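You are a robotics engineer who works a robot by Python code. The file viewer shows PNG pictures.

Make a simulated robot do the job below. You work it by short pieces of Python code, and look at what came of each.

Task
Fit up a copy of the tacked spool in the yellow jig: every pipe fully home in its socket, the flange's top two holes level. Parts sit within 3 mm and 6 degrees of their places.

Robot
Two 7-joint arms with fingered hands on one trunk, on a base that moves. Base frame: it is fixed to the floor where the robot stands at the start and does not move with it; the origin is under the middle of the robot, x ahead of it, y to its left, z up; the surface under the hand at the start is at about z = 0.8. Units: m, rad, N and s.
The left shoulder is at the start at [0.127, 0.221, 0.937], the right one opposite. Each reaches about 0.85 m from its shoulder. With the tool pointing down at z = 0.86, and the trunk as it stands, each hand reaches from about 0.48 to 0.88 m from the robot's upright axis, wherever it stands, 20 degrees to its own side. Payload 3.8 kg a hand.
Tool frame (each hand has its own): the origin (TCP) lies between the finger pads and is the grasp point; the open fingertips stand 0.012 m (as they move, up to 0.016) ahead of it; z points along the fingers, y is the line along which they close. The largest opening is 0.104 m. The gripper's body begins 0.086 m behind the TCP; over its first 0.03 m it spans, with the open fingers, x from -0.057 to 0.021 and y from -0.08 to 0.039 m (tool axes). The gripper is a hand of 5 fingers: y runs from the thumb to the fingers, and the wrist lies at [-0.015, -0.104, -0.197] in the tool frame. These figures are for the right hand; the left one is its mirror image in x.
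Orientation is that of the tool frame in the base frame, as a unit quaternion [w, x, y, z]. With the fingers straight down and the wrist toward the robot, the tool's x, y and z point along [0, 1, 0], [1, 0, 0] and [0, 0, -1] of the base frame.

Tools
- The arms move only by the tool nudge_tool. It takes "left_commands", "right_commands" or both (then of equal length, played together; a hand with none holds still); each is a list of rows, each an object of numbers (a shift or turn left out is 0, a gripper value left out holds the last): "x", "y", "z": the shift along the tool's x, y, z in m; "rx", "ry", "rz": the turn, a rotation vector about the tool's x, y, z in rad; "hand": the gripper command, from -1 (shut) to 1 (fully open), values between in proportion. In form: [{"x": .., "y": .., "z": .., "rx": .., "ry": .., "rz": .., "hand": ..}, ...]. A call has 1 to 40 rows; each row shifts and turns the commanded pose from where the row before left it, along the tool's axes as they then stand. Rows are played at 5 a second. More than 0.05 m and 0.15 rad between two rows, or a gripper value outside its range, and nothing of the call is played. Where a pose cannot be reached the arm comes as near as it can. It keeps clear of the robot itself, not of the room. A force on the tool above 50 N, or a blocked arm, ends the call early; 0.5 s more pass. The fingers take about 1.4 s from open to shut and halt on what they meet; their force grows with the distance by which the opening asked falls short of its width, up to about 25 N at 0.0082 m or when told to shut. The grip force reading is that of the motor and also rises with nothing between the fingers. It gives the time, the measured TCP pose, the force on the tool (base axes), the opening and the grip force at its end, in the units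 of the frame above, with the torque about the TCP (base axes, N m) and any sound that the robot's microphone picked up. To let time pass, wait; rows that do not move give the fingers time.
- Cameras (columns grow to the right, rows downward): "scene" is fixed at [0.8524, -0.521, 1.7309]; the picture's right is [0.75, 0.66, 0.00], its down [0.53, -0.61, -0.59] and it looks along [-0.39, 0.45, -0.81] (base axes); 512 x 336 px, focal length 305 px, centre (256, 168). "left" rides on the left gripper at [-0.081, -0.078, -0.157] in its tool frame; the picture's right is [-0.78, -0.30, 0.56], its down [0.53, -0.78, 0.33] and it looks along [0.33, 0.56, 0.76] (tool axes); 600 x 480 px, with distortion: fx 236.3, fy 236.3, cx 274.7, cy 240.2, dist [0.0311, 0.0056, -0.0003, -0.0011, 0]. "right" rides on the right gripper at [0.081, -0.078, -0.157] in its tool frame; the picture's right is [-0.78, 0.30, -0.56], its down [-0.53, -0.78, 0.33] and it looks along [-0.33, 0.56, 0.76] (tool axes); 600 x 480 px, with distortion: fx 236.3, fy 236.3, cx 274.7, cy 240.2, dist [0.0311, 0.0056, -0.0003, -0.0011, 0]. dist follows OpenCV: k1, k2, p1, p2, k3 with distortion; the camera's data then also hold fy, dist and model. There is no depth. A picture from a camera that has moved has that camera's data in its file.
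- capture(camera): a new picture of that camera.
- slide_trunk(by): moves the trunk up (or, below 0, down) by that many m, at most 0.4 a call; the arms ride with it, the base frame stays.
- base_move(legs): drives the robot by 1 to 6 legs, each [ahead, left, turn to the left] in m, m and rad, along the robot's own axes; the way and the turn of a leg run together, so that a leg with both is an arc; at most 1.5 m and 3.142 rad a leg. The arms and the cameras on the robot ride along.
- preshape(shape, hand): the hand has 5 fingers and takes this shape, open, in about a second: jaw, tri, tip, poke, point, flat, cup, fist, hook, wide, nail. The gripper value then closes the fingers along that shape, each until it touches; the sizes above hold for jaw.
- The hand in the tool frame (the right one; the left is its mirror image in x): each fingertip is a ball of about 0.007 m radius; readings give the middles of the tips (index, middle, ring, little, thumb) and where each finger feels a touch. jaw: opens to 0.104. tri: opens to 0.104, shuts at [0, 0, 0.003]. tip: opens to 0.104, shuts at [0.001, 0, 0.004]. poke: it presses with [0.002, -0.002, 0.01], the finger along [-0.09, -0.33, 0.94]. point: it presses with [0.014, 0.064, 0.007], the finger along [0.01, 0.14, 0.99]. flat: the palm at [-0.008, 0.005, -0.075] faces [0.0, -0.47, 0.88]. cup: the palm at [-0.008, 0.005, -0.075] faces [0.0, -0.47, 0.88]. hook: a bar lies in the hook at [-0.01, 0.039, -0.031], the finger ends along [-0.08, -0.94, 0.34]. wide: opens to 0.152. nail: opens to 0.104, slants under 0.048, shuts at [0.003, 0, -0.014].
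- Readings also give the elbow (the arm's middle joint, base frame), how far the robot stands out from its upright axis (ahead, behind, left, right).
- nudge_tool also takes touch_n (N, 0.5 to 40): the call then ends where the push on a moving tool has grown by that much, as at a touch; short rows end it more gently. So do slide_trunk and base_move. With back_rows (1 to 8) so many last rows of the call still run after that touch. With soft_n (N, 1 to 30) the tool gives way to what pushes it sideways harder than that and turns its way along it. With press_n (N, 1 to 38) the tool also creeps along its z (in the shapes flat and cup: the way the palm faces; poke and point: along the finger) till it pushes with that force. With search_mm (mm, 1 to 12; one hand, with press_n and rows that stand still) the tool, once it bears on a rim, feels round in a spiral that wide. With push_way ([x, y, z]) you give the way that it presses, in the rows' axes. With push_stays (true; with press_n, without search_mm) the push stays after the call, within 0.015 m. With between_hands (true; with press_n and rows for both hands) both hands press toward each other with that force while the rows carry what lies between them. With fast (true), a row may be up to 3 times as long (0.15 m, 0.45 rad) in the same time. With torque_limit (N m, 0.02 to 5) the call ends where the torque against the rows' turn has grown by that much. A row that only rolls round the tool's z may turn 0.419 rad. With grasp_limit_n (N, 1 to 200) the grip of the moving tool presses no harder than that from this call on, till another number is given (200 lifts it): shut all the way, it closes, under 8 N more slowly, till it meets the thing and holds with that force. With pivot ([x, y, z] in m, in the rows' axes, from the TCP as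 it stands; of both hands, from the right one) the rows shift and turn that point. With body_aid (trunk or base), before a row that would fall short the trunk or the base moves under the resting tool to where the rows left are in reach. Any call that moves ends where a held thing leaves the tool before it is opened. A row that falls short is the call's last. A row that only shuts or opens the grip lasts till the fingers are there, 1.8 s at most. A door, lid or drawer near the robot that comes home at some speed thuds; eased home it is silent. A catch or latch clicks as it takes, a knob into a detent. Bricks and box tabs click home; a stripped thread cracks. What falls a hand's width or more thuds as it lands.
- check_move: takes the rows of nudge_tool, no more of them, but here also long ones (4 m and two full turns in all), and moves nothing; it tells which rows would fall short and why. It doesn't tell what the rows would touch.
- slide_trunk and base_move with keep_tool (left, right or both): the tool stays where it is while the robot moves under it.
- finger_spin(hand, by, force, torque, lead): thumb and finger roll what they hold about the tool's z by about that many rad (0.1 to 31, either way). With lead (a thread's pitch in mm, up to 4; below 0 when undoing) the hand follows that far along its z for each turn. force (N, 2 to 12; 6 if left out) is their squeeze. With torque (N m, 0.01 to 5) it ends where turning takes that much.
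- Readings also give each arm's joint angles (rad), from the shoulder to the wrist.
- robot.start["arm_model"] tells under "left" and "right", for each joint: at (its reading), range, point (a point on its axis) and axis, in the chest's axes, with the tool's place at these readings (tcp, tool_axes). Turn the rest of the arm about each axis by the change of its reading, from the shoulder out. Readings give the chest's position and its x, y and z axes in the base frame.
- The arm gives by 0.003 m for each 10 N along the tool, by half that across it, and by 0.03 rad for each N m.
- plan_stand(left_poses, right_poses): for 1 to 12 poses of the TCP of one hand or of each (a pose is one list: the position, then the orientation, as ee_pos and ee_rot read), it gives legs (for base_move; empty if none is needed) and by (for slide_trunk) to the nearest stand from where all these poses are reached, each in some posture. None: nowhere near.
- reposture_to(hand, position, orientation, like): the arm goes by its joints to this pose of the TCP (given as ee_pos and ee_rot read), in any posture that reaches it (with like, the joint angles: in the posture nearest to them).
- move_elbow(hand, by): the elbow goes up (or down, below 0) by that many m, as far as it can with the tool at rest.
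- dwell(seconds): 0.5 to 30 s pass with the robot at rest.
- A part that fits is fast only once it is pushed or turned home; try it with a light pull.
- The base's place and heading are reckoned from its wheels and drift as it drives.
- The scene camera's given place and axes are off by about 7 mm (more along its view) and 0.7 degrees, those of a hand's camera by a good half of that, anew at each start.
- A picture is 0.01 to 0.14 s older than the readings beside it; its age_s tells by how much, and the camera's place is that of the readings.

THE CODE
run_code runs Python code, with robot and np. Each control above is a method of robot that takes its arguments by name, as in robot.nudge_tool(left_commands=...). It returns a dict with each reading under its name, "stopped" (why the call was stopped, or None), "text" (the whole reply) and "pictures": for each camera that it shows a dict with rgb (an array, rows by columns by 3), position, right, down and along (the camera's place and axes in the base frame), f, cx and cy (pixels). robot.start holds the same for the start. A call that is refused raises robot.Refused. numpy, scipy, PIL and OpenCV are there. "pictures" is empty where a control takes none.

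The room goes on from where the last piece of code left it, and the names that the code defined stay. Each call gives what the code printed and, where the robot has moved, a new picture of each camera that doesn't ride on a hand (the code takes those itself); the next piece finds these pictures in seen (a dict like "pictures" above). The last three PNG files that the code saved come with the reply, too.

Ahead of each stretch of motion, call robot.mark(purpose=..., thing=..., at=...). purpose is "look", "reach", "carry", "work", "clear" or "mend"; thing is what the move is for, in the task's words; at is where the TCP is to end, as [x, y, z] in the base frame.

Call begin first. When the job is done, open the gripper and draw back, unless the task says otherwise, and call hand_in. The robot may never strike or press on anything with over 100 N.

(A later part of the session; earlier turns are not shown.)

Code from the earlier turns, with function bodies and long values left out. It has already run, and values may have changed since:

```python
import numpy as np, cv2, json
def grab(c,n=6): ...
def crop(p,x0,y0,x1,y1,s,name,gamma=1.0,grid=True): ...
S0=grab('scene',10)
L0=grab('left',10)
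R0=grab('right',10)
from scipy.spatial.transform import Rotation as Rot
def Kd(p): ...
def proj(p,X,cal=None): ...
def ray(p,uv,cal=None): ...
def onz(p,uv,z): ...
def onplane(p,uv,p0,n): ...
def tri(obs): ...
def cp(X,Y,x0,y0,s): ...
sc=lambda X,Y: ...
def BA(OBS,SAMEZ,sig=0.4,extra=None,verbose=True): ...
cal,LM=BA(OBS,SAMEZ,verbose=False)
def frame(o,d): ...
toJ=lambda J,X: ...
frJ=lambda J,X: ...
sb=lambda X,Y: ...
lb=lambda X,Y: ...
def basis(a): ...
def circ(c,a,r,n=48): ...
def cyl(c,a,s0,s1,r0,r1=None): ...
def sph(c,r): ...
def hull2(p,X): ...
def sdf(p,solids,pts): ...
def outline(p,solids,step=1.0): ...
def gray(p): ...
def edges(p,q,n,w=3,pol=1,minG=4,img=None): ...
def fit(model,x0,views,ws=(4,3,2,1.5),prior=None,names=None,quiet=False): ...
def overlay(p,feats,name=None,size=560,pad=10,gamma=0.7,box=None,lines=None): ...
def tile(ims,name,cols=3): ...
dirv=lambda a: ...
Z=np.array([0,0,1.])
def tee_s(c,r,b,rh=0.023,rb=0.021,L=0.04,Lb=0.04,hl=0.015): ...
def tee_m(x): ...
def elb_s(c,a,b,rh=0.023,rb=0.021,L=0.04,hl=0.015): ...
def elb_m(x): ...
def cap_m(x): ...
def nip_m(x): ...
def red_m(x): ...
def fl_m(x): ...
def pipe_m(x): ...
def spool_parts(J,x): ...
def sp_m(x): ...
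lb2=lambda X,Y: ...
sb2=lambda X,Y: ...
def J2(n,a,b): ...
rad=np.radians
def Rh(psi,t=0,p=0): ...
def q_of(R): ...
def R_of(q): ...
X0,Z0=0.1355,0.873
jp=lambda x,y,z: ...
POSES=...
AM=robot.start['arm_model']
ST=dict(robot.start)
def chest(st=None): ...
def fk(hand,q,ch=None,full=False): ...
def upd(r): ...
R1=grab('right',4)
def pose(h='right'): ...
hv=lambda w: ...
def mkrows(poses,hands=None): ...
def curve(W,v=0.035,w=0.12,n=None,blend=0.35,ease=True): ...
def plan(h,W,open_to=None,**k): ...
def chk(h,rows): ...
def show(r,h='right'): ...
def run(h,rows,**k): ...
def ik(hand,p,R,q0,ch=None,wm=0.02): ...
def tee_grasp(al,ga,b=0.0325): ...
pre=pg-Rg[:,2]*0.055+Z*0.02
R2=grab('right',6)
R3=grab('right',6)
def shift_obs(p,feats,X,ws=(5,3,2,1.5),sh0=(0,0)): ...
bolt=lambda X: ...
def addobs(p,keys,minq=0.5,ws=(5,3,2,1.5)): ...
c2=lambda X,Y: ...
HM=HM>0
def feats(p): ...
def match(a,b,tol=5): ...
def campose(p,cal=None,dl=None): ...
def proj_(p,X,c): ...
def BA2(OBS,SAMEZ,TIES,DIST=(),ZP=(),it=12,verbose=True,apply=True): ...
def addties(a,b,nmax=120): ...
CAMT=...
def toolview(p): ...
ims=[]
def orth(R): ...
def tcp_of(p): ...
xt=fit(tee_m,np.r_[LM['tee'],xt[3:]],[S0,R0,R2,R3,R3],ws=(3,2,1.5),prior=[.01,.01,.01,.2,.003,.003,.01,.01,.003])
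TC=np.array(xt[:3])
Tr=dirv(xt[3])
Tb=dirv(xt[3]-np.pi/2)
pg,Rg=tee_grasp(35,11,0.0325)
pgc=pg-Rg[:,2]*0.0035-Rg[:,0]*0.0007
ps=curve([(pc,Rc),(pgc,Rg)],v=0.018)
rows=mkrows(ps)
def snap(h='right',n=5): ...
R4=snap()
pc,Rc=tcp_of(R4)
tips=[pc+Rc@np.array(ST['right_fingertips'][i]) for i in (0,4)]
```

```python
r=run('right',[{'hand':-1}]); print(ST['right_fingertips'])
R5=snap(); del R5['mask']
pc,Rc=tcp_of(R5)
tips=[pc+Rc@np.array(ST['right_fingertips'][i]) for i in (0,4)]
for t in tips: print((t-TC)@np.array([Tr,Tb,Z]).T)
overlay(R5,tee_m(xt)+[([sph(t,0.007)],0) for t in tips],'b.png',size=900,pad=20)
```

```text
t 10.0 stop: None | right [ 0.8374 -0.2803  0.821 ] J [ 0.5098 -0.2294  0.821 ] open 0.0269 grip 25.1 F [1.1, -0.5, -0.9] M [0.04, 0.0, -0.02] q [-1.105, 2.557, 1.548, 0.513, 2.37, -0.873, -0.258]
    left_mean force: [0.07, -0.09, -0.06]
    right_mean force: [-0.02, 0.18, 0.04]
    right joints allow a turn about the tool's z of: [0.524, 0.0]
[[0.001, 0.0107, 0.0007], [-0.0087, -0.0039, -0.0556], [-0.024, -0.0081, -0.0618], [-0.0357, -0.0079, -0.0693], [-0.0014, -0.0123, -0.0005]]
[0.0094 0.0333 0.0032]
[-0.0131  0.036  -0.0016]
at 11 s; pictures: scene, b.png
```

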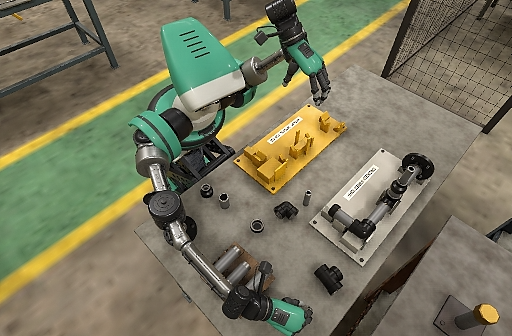

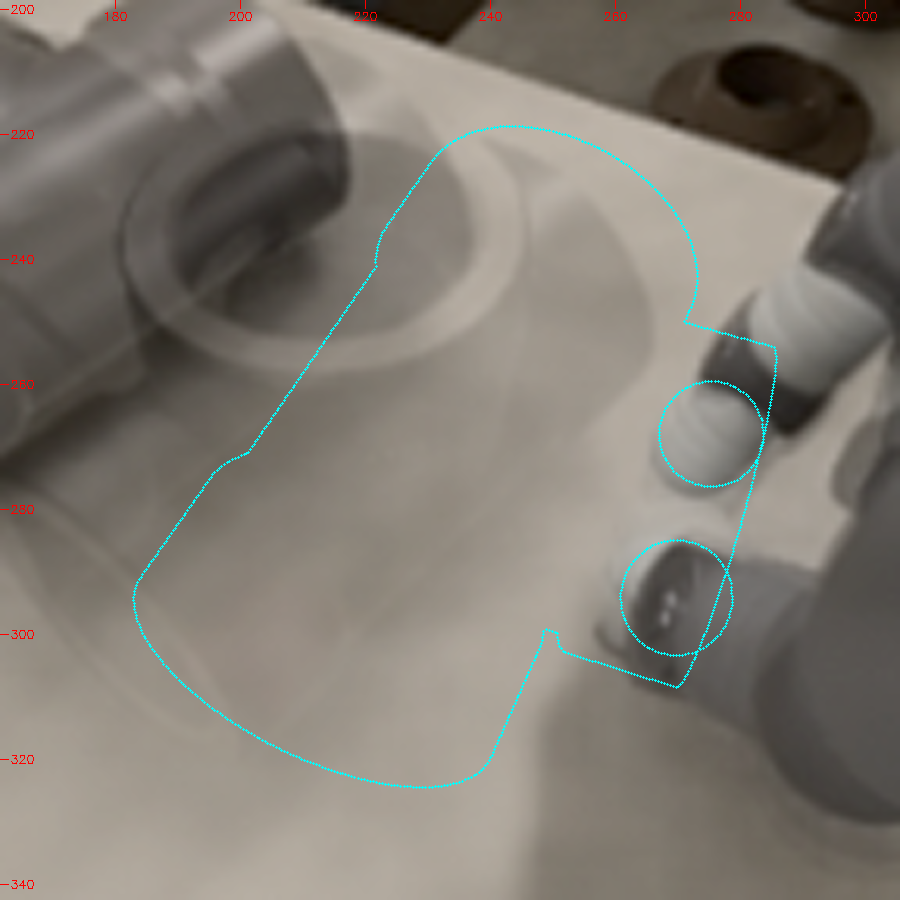

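```python
S5=grab('scene',8); R5=snap(); L5=snap('left')
crop(S5,280,230,380,320,10,'a.png',0.7)
crop(R5,0,60,360,400,3,'b.png',0.8)
crop(L5,340,60,500,220,6,'c.png',0.7)
```

```text
at 11 s; pictures: a.png, b.png, c.png
```

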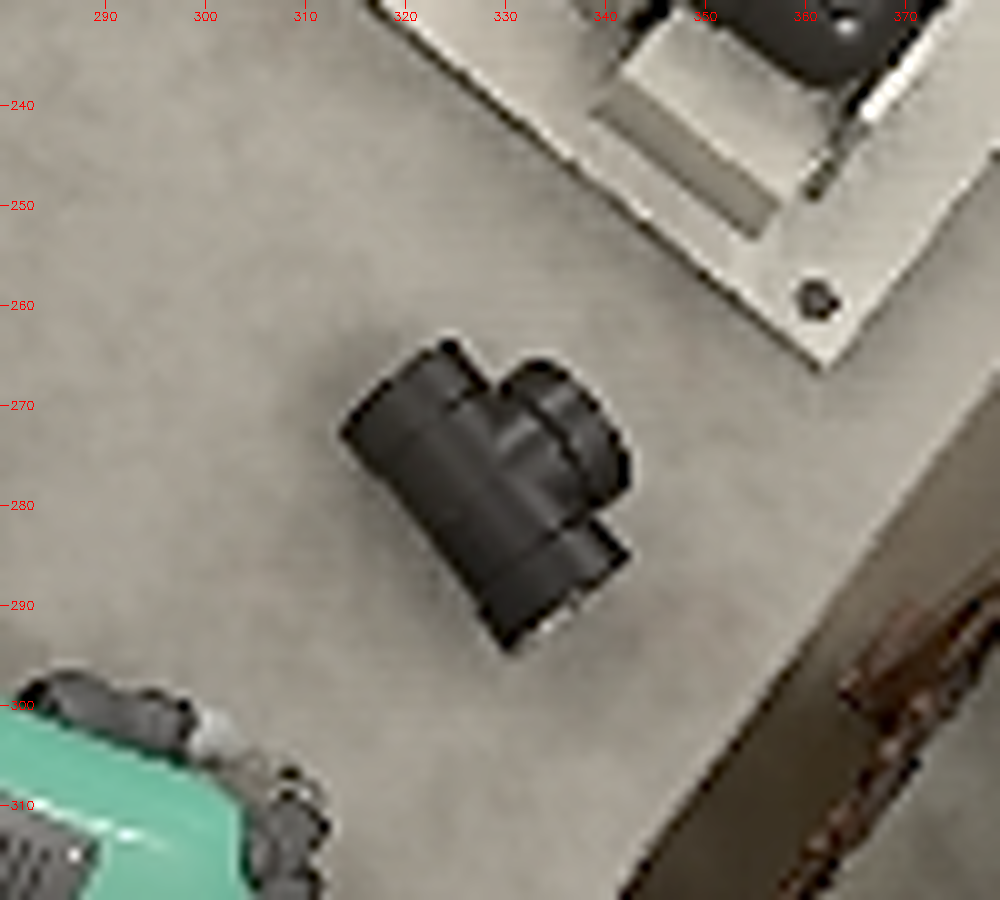

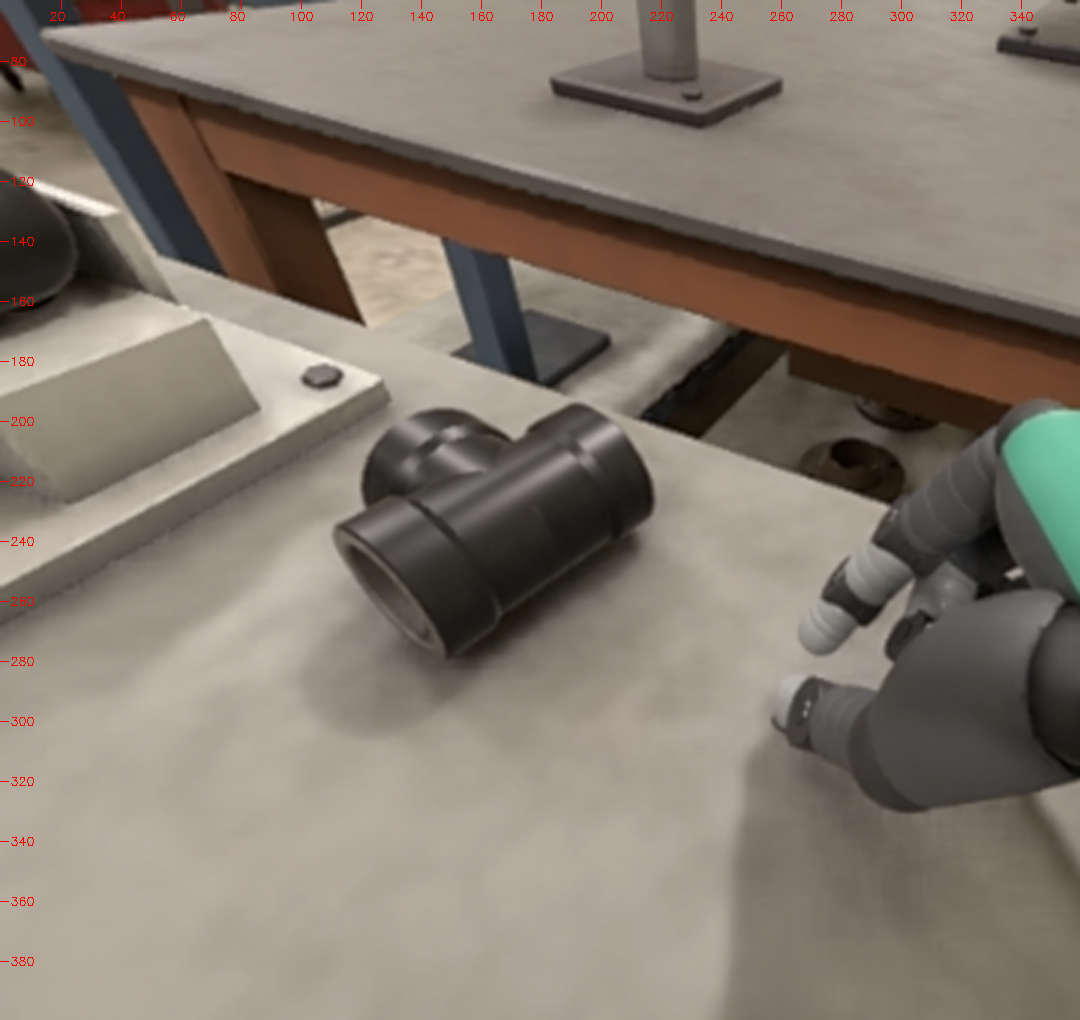

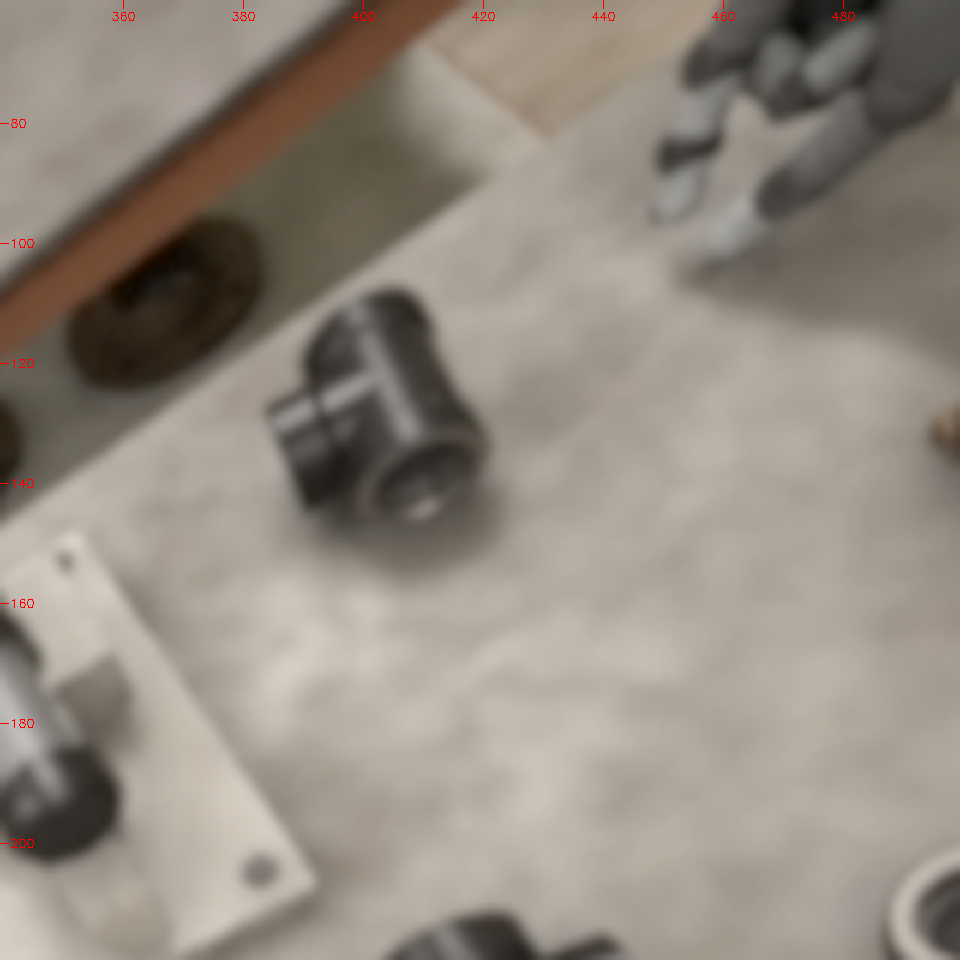

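```python
ZT=0.7975
def tee_m2(x): return [(tee_s([x[0],x[1],x[2]],dirv(x[3]),dirv(x[3]+np.pi/2),0.0225,0.0205,0.0385,0.0385,0.0149),1)]
A=onz(S5,cp(395,385,280,230,10),0.82);B=onz(S5,cp(570,605,280,230,10),0.82); d=B-A
xt2=fit(tee_m2,[*((A+B)/2),np.arctan2(d[1],d[0])],[S5,R5,L5],ws=(4,3,2,1.5),prior=[.01,.01,.001,.2]); print(np.degrees(xt2[3]))
tile([overlay(p,tee_m2(xt2),size=400) for p in (S5,R5,L5)],'a.png')
tile([crop(S5,120,100,260,240,5,None,0.6),crop(R0,0,300,220,480,3.5,None,0.5)],'b.png')
crop(L0,300,380,600,480,4,'c.png',0.5)
print('table edge',onz(S0,(134.5,230),ZT),onz(S0,(352,64.5),ZT),onz(S0,(482,127),ZT),onz(S0,(331,335),ZT))
TC=np.array(xt2[:3]); Tr=dirv(xt2[3]); Tb=dirv(xt2[3]+np.pi/2)
for t in (-15,-25):
    R=Rh(np.degrees(xt2[3]),t); r=robot.plan_stand(right_poses=[list(map(float,TC))+list(map(float,q_of(R)))]); print(r['text'])
for psi in (86,-94):
    r=robot.plan_stand(right_poses=[list(map(float,jp(X0,0.21,0.87)))+list(map(float,q_of(Rh(psi,65))))]); print(r['text'])
```

```text
[ 0.8503 -0.1722  0.8197 -0.2794] med res 0.3 514
-16.006995809854462
table edge [ 0.2784 -0.4486  0.7975] [0.3574 0.8327 0.7975] [1.0041 0.812  0.7975] [ 0.9393 -0.2858  0.7975]
legs: [[0.0, -0.075, 0.0], [0.0, 0.0, 1.047]]
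by: 0.0
legs: [[0.0, 0.0, 1.047]]
by: 0.0
legs: [[0.0, 0.0, 0.524]]
by: 0.0
legs: [[-0.075, 0.15, 0.0]]
by: 0.0
at 11 s; pictures: scene, a.png, b.png, c.png
```

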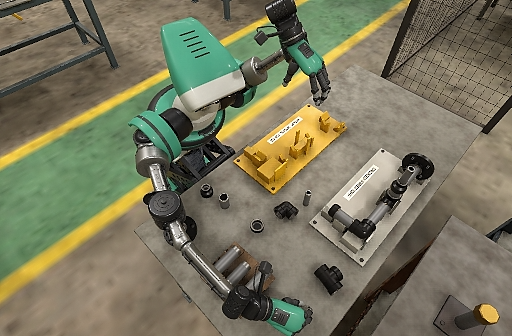

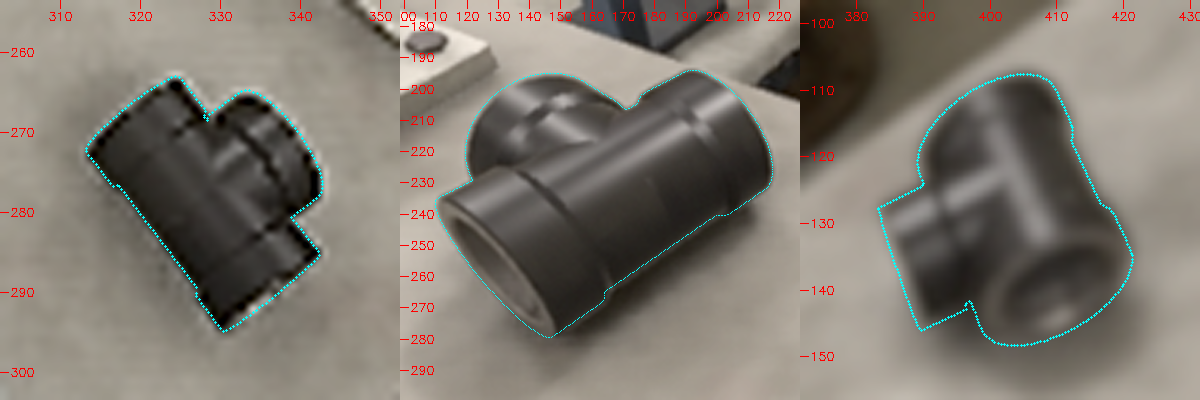

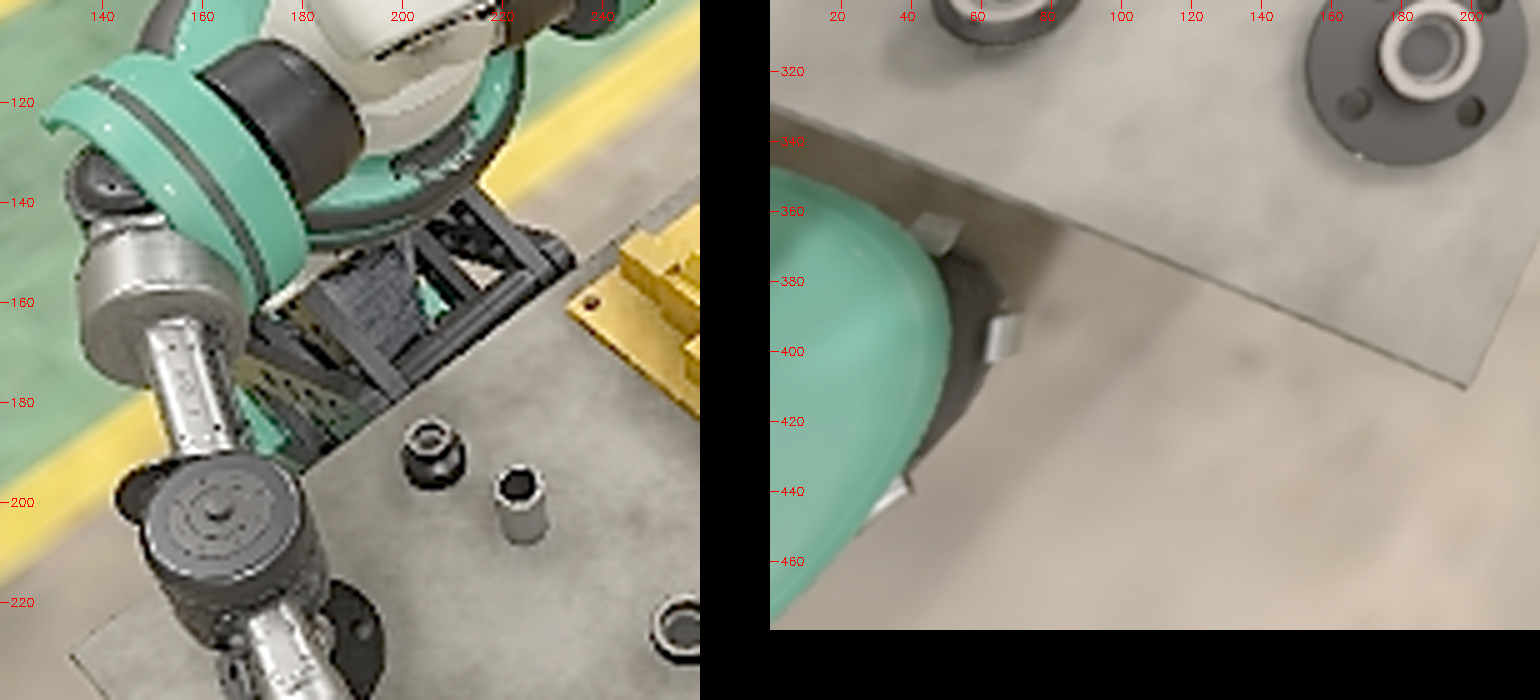

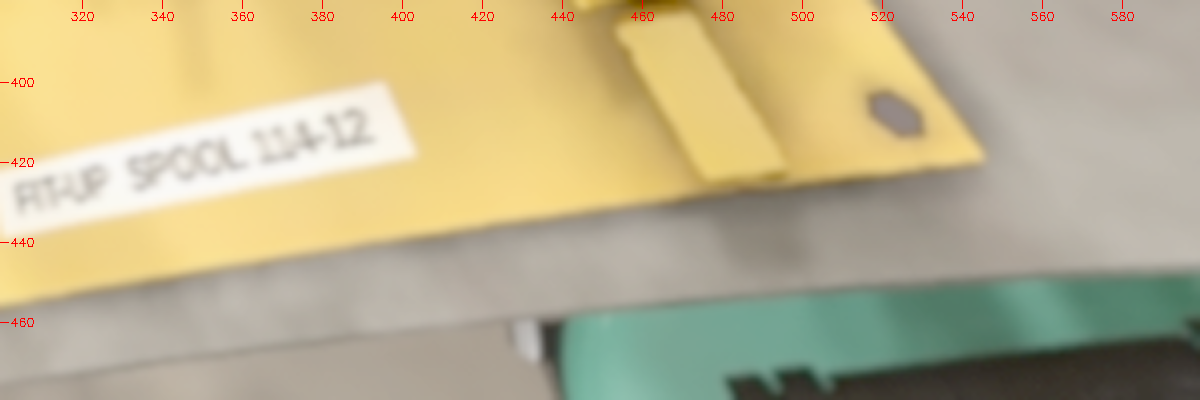

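```python
def ps_(L,h='right'):
    r=robot.plan_stand(**{h+'_poses':[list(map(float,p))+list(map(float,q_of(R))) for p,R in L]}); return r['text'].replace('\n',' ')
for p in [(0.95,-0.22,1.0),(1.0,-0.22,1.0),(1.05,-0.22,1.0),(1.0,-1.2,1.0),(0.95,-0.9,1.0),(0.9,0.2,1.0),(0.95,0.3,1.0)]:
    print(p,ps_([(np.array(p),Rh(0))]))
def chest_at(bx,by,hd,c=None,C=None):
    c0,C0=chest(robot.start) if c is None else (c,C); Rz=Rot.from_euler('z',rad(hd)).as_matrix()
    return Rz@c0+[bx,by,0],Rz@C0
qn=np.array([1.6,0.6,-0.5,0.9,1.3,-1.0,0])
for st in [(0,0,0),(0,0,20),(0,0,30),(0,-0.05,30),(0,0,40),(0.05,0,0)]:
    for t,pit in [(-15,0),(-20,0),(-20,5),(-25,0),(-25,5)]:
        R=Rot.from_rotvec(-Tb*rad(pit)).as_matrix()@Rh(-16,t); w=TC+R@np.array([-0.015,-0.104,-0.2])
        c,C=chest_at(*st); sh=c+C@np.array([0.0396,-0.221,0]); print(st,t,pit,round(np.linalg.norm(w-sh),3),end=' | ')
    print()
```

```text
(0.95, -0.22, 1.0) legs: [[0.375, -0.75, 0.0], [0.0, 0.0, 1.571]] by: 0.1
(1.0, -0.22, 1.0) legs: None by: None
(1.05, -0.22, 1.0) legs: [[0.675, -0.825, 0.0], [0.0, 0.0, 1.571]] by: 0.0
(1.0, -1.2, 1.0) legs: [[0.45, -0.825, 0.0]] by: 0.0
(0.95, -0.9, 1.0) legs: [[0.3, -0.75, 0.0]] by: 0.0
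(0.9, 0.2, 1.0) legs: [[0.0, 0.15, 0.0], [0.0, 0.0, 1.047]] by: 0.1
(0.95, 0.3, 1.0) legs: None by: None
(0, 0, 0) -15 0 0.649 | (0, 0, 0) -20 0 0.656 | (0, 0, 0) -20 5 0.64 | (0, 0, 0) -25 0 0.663 | (0, 0, 0) -25 5 0.648 | 
(0, 0, 20) -15 0 0.575 | (0, 0, 20) -20 0 0.581 | (0, 0, 20) -20 5 0.564 | (0, 0, 20) -25 0 0.587 | (0, 0, 20) -25 5 0.571 | 
(0, 0, 30) -15 0 0.547 | (0, 0, 30) -20 0 0.552 | (0, 0, 30) -20 5 0.535 | (0, 0, 30) -25 0 0.557 | (0, 0, 30) -25 5 0.541 | 
(0, -0.05, 30) -15 0 0.551 | (0, -0.05, 30) -20 0 0.558 | (0, -0.05, 30) -20 5 0.542 | (0, -0.05, 30) -25 0 0.564 | (0, -0.05, 30) -25 5 0.549 | 
(0, 0, 40) -15 0 0.529 | (0, 0, 40) -20 0 0.532 | (0, 0, 40) -20 5 0.515 | (0, 0, 40) -25 0 0.536 | (0, 0, 40) -25 5 0.52 | 
(0.05, 0, 0) -15 0 0.6 | (0.05, 0, 0) -20 0 0.607 | (0.05, 0, 0) -20 5 0.592 | (0.05, 0, 0) -25 0 0.615 | (0.05, 0, 0) -25 5 0.6 |
at 11 s; pictures: scene
```

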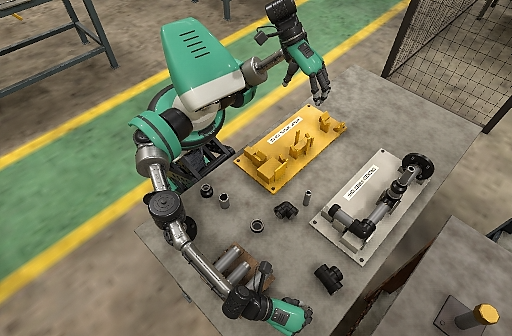

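```python
RG={h:np.array(AM[h]['range']) for h in AM}
def fkJ(hand,q,ch):
    P_,Rt,pts,axs=fk(hand,q,ch,True)
    J=np.r_[np.cross(axs,P_-pts).T,axs.T]; return P_,Rt,J,pts
def ik2(hand,p,R,q0,ch,it=40,ez=None):
    rg=RG[hand]; q=np.clip(np.array(q0,float),rg[:,0],rg[:,1]); mid=rg.mean(1); hw=(rg[:,1]-rg[:,0])/2
    for i in range(it):
        P_,Rt,J,pts=fkJ(hand,q,ch); e=np.r_[p-P_,0.3*Rot.from_matrix(R@Rt.T).as_rotvec()]; J[3:]*=0.3
        if np.linalg.norm(e)<2e-4: break
        dq=J.T@np.linalg.solve(J@J.T+1e-4*np.eye(6),e); dq*=min(1,0.5/np.abs(dq).max()); q=np.clip(q+dq,rg[:,0],rg[:,1])
    return q,np.linalg.norm(e),pts
def family(hand,p,R,ch,n=40,seed=0,branch=None):
    rs=np.random.RandomState(seed); rg=RG[hand]; out=[]
    for i in range(n):
        q0=rs.uniform(rg[:,0],rg[:,1])
        if branch is not None: q0=np.array(branch)+rs.normal(0,0.5,7)
        q,e,pts=ik2(hand,p,R,q0,ch)
        if e<1e-3: out.append((np.min(np.minimum(q-rg[:,0],rg[:,1]-q)),q,pts[3],pts[5]))
    return sorted(out,key=lambda a:-a[0])
qn=np.array([2.0,0.6,-1.2,1.0,1.7,-1.2,0])
def rep(name,p,R,ch,hand='right',zmin=0.95,n=25,k=1,branch=qn):
    F=[f for f in family(hand,p,R,ch,n,branch=branch) if f[2][2]>zmin]
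    for f in F[:k]: print(name,'margin',round(f[0],2),np.round(f[1],2),'elbow',np.round(f[2],2),'wrist',np.round(f[3],2))
    if not F: print(name,'none')
    return F
import time; t0=time.time()
for st in [(0,0,25),(0,0,30)]:
    ch=chest_at(*st); print(st)
    rep('pick',TC+Z*0.003,Rh(-16,-25),ch)
    rep('put',jp(X0,0.21,0.872),Rh(86,65),ch)
    for k in ['B_pick','B_put','C_pick','C_put','F_put']: rep(k,*POSES[k],ch)
print(time.time()-t0)
```

```text
(0, 0, 25)
pick margin 0.54 [ 2.3   0.83 -1.89  1.02  1.04 -1.46  0.76] elbow [ 0.48 -0.24  0.99] wrist [ 0.77 -0.08  1.01]
put margin 0.0 [ 2.08  0.76 -1.68  1.42  2.86 -1.29 -0.21] elbow [ 0.49 -0.21  0.95] wrist [0.67 0.07 0.94]
B_pick margin 0.33 [ 1.96  2.23 -1.26  2.15  1.49 -1.19  0.44] elbow [ 0.17 -0.44  0.95] wrist [ 0.48 -0.35  1.03]
B_put margin 0.27 [ 2.69  0.72 -1.78  2.22  1.53 -1.7   1.9 ] elbow [ 0.45 -0.22  1.08] wrist [0.38 0.1  1.07]
C_pick margin 0.69 [ 1.87  1.87 -1.22  1.76  1.41 -1.19  0.4 ] elbow [ 0.28 -0.43  0.95] wrist [ 0.59 -0.35  1.03]
C_put margin 0.37 [ 2.6   0.06 -1.83  1.48  1.56 -1.61  1.83] elbow [ 0.43 -0.03  1.09] wrist [0.4  0.3  1.07]
F_put margin 0.61 [ 2.27  0.21 -1.62  1.7   0.94 -1.32  2.35] elbow [ 0.48 -0.06  1.01] wrist [0.39 0.26 1.01]
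(0, 0, 30)
pick margin 0.53 [ 2.37  1.   -1.94  1.13  1.02 -1.48  0.77] elbow [ 0.48 -0.24  0.99] wrist [ 0.77 -0.08  1.01]
put margin 0.01 [ 2.09  0.92 -1.68  1.52  2.85 -1.27 -0.2 ] elbow [ 0.5  -0.21  0.95] wrist [0.67 0.07 0.94]
B_pick margin 0.18 [ 1.95  2.38 -1.27  2.14  1.53 -1.17  0.37] elbow [ 0.16 -0.41  0.95] wrist [ 0.48 -0.35  1.03]
B_put margin 0.22 [ 2.68  0.86 -1.76  2.29  1.51 -1.78  1.92] elbow [ 0.47 -0.22  1.07] wrist [0.38 0.1  1.07]
C_pick margin 0.55 [ 1.92  2.01 -1.27  1.77  1.44 -1.18  0.35] elbow [ 0.27 -0.42  0.95] wrist [ 0.59 -0.35  1.03]
C_put margin 0.36 [ 2.61  0.19 -1.85  1.59  1.55 -1.64  1.88] elbow [ 0.45 -0.03  1.1 ] wrist [0.4  0.3  1.07]
F_put margin 0.63 [ 2.26  0.35 -1.61  1.79  0.92 -1.38  2.37] elbow [ 0.49 -0.05  1.01] wrist [0.39 0.26 1.01]
3.9748449325561523
at 11 s; pictures: none, as the robot has not moved
```

```python
robot.mark(purpose='mend',thing='tee',at=[0.85,-0.172,0.823])
r=upd(robot.slide_trunk(by=0.13)); show(r); show(r,'left'); print(ST['chest position'],ST['chest axes'],ST['trunk travel left (down, up)'],ST['right_fingertips'],ST['robot x, y, heading'])
```

```text
t 11.4 stop: the held thing left the tool; the commanded pose is now the measured one | right [ 0.8395 -0.2801  0.822 ] J [ 0.5119 -0.2291  0.822 ] open 0.0 grip 25.1 F [1.4, 0.2, -0.5] M [-0.05, 0.02, 0.0] q [-1.1, 2.557, 1.543, 0.513, 2.375, -0.873, -0.258]
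    stopped: the held thing left the tool; the commanded pose is now the measured one
t 11.4 stop: the held thing left the tool; the commanded pose is now the measured one | left [0.513  0.0927 1.1644] J [0.1606 0.1205 1.1644] open 0.1038 grip 0.1 F [0.1, -0.3, -0.6] M [-0.02, 0.01, 0.04] q [2.733, 0.449, -1.171, 1.339, 1.546, -2.012, 0.902]
    stopped: the held thing left the tool; the commanded pose is now the measured one
[0.0933, 0.0005, 0.9505] [[0.9075, 0.0001, -0.4202], [0.0, 1.0, 0.0002], [0.4202, -0.0001, 0.9075]] [-0.049, 0.407] [[0.0028, 0.0039, 0.0044], [-0.0094, -0.0032, -0.0501], [-0.025, -0.0071, -0.0583], [-0.0359, -0.0085, -0.0641], [-0.0014, -0.0023, 0.0022]] [-0.0002, 0.001, -0.002]
at 11 s; pictures: scene
```

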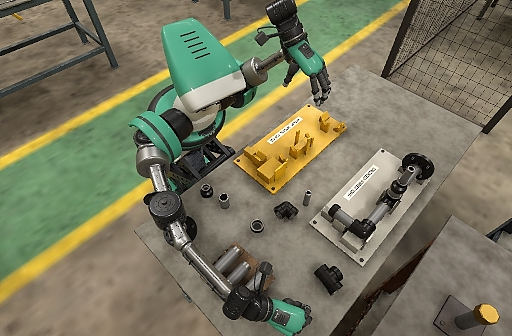

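```python
r=upd(robot.slide_trunk(by=0.13)); show(r); show(r,'left'); print(ST['chest position'],ST['chest axes'],ST['trunk travel left (down, up)'],ST['right_fingertips'],ST['robot x, y, heading'])
```

```text
t 13.5 stop: None | right [ 0.7875 -0.2793  1.137 ] J [ 0.46   -0.2318  1.137 ] open 0.0 grip 25.0 F [0.3, 1.4, -0.3] M [-0.01, 0.03, -0.02] q [-1.119, 2.553, 1.566, 0.52, 2.353, -0.867, -0.251]
    the right hand was carried 0.052 m aside
t 13.5 stop: None | left [0.5141 0.0943 1.2924] J [0.1616 0.1222 1.2924] open 0.1038 grip 0.0 F [0.2, -0.5, 0.2] M [-0.01, -0.01, -0.02] q [2.293, 0.375, -1.023, 1.272, 1.292, -2.007, 0.801]
    the right hand was carried 0.052 m aside
[0.0294, -0.0004, 1.1034] [[0.9793, 0.0, -0.2026], [-0.0001, 1.0, -0.0001], [0.2026, 0.0001, 0.9793]] [-0.179, 0.277] [[0.0014, 0.004, 0.0042], [-0.0089, -0.0024, -0.059], [-0.025, -0.0042, -0.0662], [-0.0359, -0.0049, -0.071], [-0.0045, -0.0006, 0.0015]] [-0.0004, 0.001, -0.002]
at 14 s; pictures: scene
```

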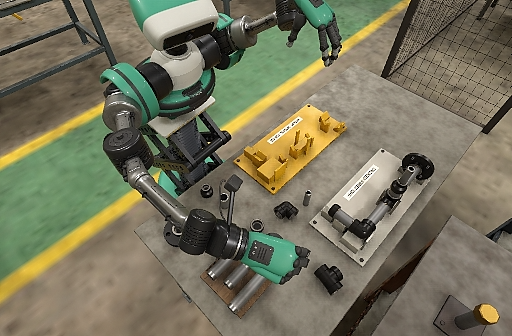

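```python
CH1=(np.array([0.0294,0,1.1034]),Rot.from_euler('y',np.arcsin(0.2026)).as_matrix())
for st in [(0,0,30),(0,0,35),(0,0,40)]:
    ch=chest_at(*st,*CH1); print(st)
    rep('pick',TC+Z*0.003,Rh(-16,-25),ch)
    rep('put',jp(X0,0.21,0.872),Rh(86,65),ch)
    for k in ['B_pick','B_put','C_pick','C_put','F_put','F_pick','F_pick2','F_pick3','E_pick2','E_put2','A_put','cap_put','nip_pick','red_pick','thin_put']: rep(k,*POSES[k],ch)
print(ps_([(TC+Z*0.003,Rh(-16,-25)),(jp(X0,0.21,0.872),Rh(86,65))]))
```

```text
(0, 0, 30)
pick margin 0.55 [ 1.69  0.69 -1.8   0.58  1.   -1.16  0.78] elbow [ 0.46 -0.18  1.07] wrist [ 0.77 -0.08  1.01]
put margin 0.51 [ 1.25  0.59 -1.07  1.02  2.34 -1.5  -0.32] elbow [ 0.44 -0.16  0.98] wrist [0.67 0.07 0.94]
B_pick margin 0.4 [ 1.55  2.16 -1.66  2.07  1.13 -0.72  0.7 ] elbow [ 0.18 -0.45  1.12] wrist [ 0.48 -0.35  1.03]
B_put margin 0.32 [ 1.9   0.83 -1.77  2.2   0.97 -1.68  1.96] elbow [ 0.46 -0.22  1.12] wrist [0.38 0.1  1.07]
C_pick margin 0.74 [ 1.45  1.82 -1.52  1.65  1.29 -0.72  0.56] elbow [ 0.28 -0.43  1.11] wrist [ 0.59 -0.35  1.03]
C_put margin 0.53 [ 2.02  0.13 -1.94  1.43  1.24 -1.48  1.93] elbow [ 0.42 -0.02  1.16] wrist [0.4  0.3  1.07]
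F_put margin 0.69 [ 1.58  0.29 -1.57  1.56  0.49 -1.22  2.31] elbow [ 0.44 -0.06  1.04] wrist [0.39 0.26 1.01]
F_pick none
F_pick2 margin 0.3 [ 0.38  2.27 -1.82  1.99  0.76  1.23 -0.91] elbow [ 0.26 -0.39  1.26] wrist [ 0.29 -0.49  0.95]
F_pick3 margin 0.0 [ 2.21 -0.09  2.4   2.09  2.86 -0.67  1.22] elbow [ 0.4  -0.01  1.2 ] wrist [ 0.5  -0.21  0.95]
E_pick2 margin 0.36 [ 2.09  1.05 -2.17  1.89  1.14 -1.65  2.33] elbow [ 0.43 -0.28  1.13] wrist [0.54 0.01 1.02]
E_put2 margin 0.57 [ 1.1   1.24 -0.88  1.94  1.99 -1.41 -1.16] elbow [ 0.39 -0.34  1.04] wrist [ 0.56 -0.05  1.07]
A_put margin 0.03 [ 0.35  1.65 -0.26  2.48  1.59 -0.8  -0.11] elbow [ 0.34 -0.4   1.11] wrist [ 0.42 -0.08  1.07]
cap_put margin 0.39 [ 0.41  1.29 -0.39  2.12  2.17 -1.18 -0.26] elbow [ 0.35 -0.38  1.01] wrist [ 0.51 -0.09  1.  ]
nip_pick none
red_pick none
thin_put margin 0.53 [ 1.86  0.81 -1.27  1.99  1.26 -1.48  0.9 ] elbow [ 0.46 -0.21  1.12] wrist [0.43 0.1  1.23]
(0, 0, 35)
pick margin 0.74 [ 1.63  0.9  -1.62  0.78  0.85 -1.24  0.82] elbow [ 0.47 -0.2   1.06] wrist [ 0.77 -0.08  1.01]
put margin 0.53 [ 1.13  0.72 -0.94  1.15  2.31 -1.48 -0.28] elbow [ 0.45 -0.17  0.97] wrist [0.67 0.07 0.94]
B_pick margin 0.27 [ 1.23  2.3  -1.55  2.08  1.2  -0.51  0.78] elbow [ 0.2  -0.42  1.18] wrist [ 0.48 -0.35  1.03]
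B_put margin 0.24 [ 1.9   0.96 -1.78  2.27  0.97 -1.71  1.98] elbow [ 0.47 -0.21  1.11] wrist [0.38 0.1  1.07]
C_pick margin 0.6 [ 1.54  1.96 -1.62  1.67  1.32 -0.71  0.52] elbow [ 0.28 -0.42  1.11] wrist [ 0.59 -0.35  1.03]
C_put margin 0.5 [ 2.03  0.26 -1.95  1.54  1.22 -1.51  1.98] elbow [ 0.44 -0.02  1.16] wrist [0.4  0.3  1.07]
F_put margin 0.7 [ 1.42  0.4  -1.39  1.66  0.39 -1.31  2.23] elbow [ 0.45 -0.06  1.  ] wrist [0.39 0.26 1.01]
F_pick none
F_pick2 margin 0.26 [ 0.59  2.31 -2.05  1.95  0.67  1.23 -0.87] elbow [ 0.25 -0.38  1.25] wrist [ 0.29 -0.49  0.95]
F_pick3 margin 0.06 [ 0.91  1.89 -1.35  2.13  1.29 -1.95  1.89] elbow [ 0.32 -0.4   1.15] wrist [ 0.5  -0.21  0.95]
E_pick2 margin 0.36 [-0.58  2.2   0.36  1.96  1.33 -1.4   2.43] elbow [ 0.43 -0.25  1.2 ] wrist [0.54 0.01 1.02]
E_put2 margin 0.5 [ 0.9   1.41 -0.71  2.01  2.05 -1.35 -1.19] elbow [ 0.39 -0.34  1.06] wrist [ 0.56 -0.05  1.07]
A_put none
cap_put margin 0.33 [-0.08  1.13  0.17  2.18  2.04 -1.32 -0.2 ] elbow [ 0.33 -0.36  0.97] wrist [ 0.51 -0.09  1.  ]
nip_pick none
red_pick none
thin_put margin 0.45 [ 2.35  0.95 -1.8   2.06  1.45 -1.25  0.98] elbow [ 0.45 -0.23  1.19] wrist [0.43 0.1  1.23]
(0, 0, 40)
pick margin 0.77 [ 1.65  1.08 -1.69  0.91  0.88 -1.24  0.87] elbow [ 0.47 -0.21  1.07] wrist [ 0.77 -0.08  1.01]
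put margin 0.54 [ 1.01  0.86 -0.82  1.26  2.32 -1.45 -0.27] elbow [ 0.45 -0.18  0.97] wrist [0.67 0.07 0.94]
B_pick margin 0.15 [ 1.01  2.41 -1.56  2.08  1.24 -0.3   0.85] elbow [ 0.22 -0.38  1.23] wrist [ 0.48 -0.35  1.03]
B_put margin 0.17 [ 1.77  1.11 -1.66  2.35  0.92 -1.78  1.96] elbow [ 0.47 -0.21  1.09] wrist [0.38 0.1  1.07]
C_pick margin 0.65 [2.15 0.43 1.91 1.68 2.   0.97 1.5 ] elbow [ 0.47 -0.08  1.18] wrist [ 0.59 -0.35  1.03]
C_put margin 0.46 [ 2.04  0.39 -1.96  1.64  1.21 -1.54  2.03] elbow [ 0.46 -0.02  1.16] wrist [0.4  0.3  1.07]
F_put margin 0.68 [ 1.49  0.54 -1.47  1.75  0.43 -1.32  2.32] elbow [ 0.47 -0.06  1.02] wrist [0.39 0.26 1.01]
F_pick none
F_pick2 margin 0.28 [ 0.59  2.28 -2.2   1.91  0.74  1.33 -0.95] elbow [ 0.28 -0.36  1.25] wrist [ 0.29 -0.49  0.95]
F_pick3 margin 0.16 [ 0.9   2.01 -1.44  2.16  1.32 -1.84  1.89] elbow [ 0.33 -0.38  1.17] wrist [ 0.5  -0.21  0.95]
E_pick2 margin 0.48 [-0.43  2.    0.25  2.03  1.23 -1.5   2.41] elbow [ 0.44 -0.26  1.18] wrist [0.54 0.01 1.02]
E_put2 margin 0.44 [ 0.84  1.65 -0.74  2.07  2.2  -1.22 -1.29] elbow [ 0.39 -0.34  1.11] wrist [ 0.56 -0.05  1.07]
A_put none
cap_put margin 0.28 [ 0.94  1.78 -1.12  2.23  2.56 -0.93 -0.61] elbow [ 0.37 -0.36  1.13] wrist [ 0.51 -0.09  1.  ]
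nip_pick none
red_pick none
thin_put margin 0.38 [ 1.73  1.05 -1.1   2.14  1.25 -1.58  0.93] elbow [ 0.48 -0.2   1.1 ] wrist [0.43 0.1  1.23]
legs: [[0.0, 0.0, 1.047]] by: -0.1
at 14 s; pictures: scene
```

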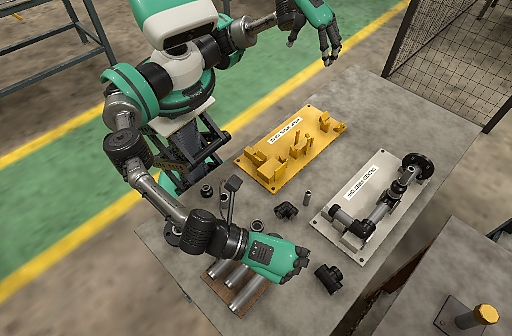

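```python
HD=32
Rg=Rh(np.degrees(xt2[3]),-25); pg=TC-Rg[:,2]*0.0035
pa=pg-Rg[:,2]*0.05+Z*0.09
Rz=Rot.from_euler('z',rad(-HD)).as_matrix()
F=rep('above',Rz@pa,Rz@Rg,chest(),zmin=1.05,k=3)
robot.mark(purpose='mend',thing='tee',at=pg.tolist())
r=upd(robot.preshape(shape='tri',hand='right')); print(ST['right_fingertips'])
try:
    r=upd(robot.reposture_to(hand='right',position=(Rz@pa).tolist(),orientation=[float(a) for a in q_of(Rz@Rg)],like=F[0][1].tolist())); show(r); print(ST['right_elbow'])
except robot.Refused as e: print('refused',e)
```

```text
above margin 0.57 [ 2.    0.7  -1.99  0.61  1.16 -1.32  0.66] elbow [ 0.31 -0.39  1.14] wrist [ 0.63 -0.46  1.14]
above margin 0.57 [ 1.82  0.72 -1.47  0.61  0.76 -1.42  0.59] elbow [ 0.31 -0.39  1.11] wrist [ 0.63 -0.46  1.14]
above margin 0.57 [ 1.94  0.71 -1.8   0.61  1.01 -1.36  0.64] elbow [ 0.31 -0.39  1.13] wrist [ 0.63 -0.46  1.14]
[[0.0082, 0.0549, 0.0039], [-0.0088, 0.0508, 0.0038], [-0.0243, -0.0075, -0.0585], [-0.0374, -0.0067, -0.0654], [0.001, -0.0541, 0.0022]]
t 22.0 stop: None | right [ 0.6463 -0.58    0.9577] J [ 0.3397 -0.5415  0.9577] open 0.0987 grip 0.0 F [-0.3, -0.5, -0.5] M [0.0, -0.02, 0.02] q [1.979, 0.703, -1.906, 0.606, 1.096, -1.346, 0.646]
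[0.307, -0.3894, 1.1328]
at 22 s; pictures: scene
```

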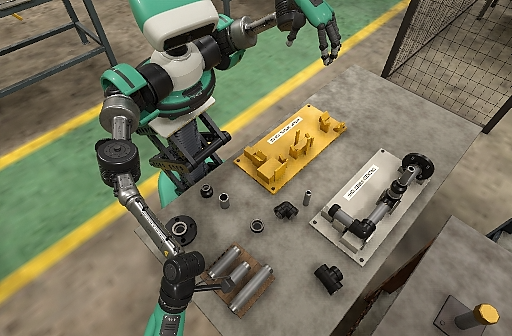

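```python
R6=snap(); L6=snap('left'); S6=grab('scene',4)
r=upd(robot.base_move(legs=[[0,0,float(rad(HD))]])); show(r); show(r,'left'); print(ST['robot x, y, heading'],ST['chest position'],ST['chest axes'],ST['right_fingertips'])
R7=snap(); L7=snap('left')
tile([crop(R6,0,0,600,480,1.3,None,0.8),crop(L6,0,0,600,480,1.3,None,0.8),crop(R7,0,0,600,480,1.3,None,0.8),crop(L7,0,0,600,480,1.3,None,0.8)],'a.png',2)
```

```text
t 24.1 stop: None | right [ 0.8572 -0.1516  0.9568] J [ 0.5207 -0.0997  0.9568] open 0.0987 grip 0.0 F [0.4, -0.9, 0.0] M [-0.01, 0.01, 0.02] q [1.977, 0.7, -1.906, 0.599, 1.096, -1.346, 0.644]
t 24.1 stop: None | left [0.3861 0.3483 1.2942] J [0.0165 0.3668 1.2942] open 0.1038 grip 0.0 F [0.6, 0.0, 0.1] M [0.01, 0.01, -0.01] q [2.3, 0.368, -1.012, 1.264, 1.285, -2.016, 0.796]
[0.0011, 0.0037, 0.561] [0.0248, 0.0156, 1.0999] [[0.8304, 0.5184, -0.2043], [-0.5295, 0.8483, 0.0006], [0.1736, 0.1077, 0.9789]] [[0.0083, 0.0596, 0.0037], [-0.0089, 0.0596, 0.0038], [-0.0247, -0.007, -0.0544], [-0.0358, -0.0078, -0.0625], [0.0004, -0.06, 0.0008]]
at 24 s; pictures: scene, a.png
```

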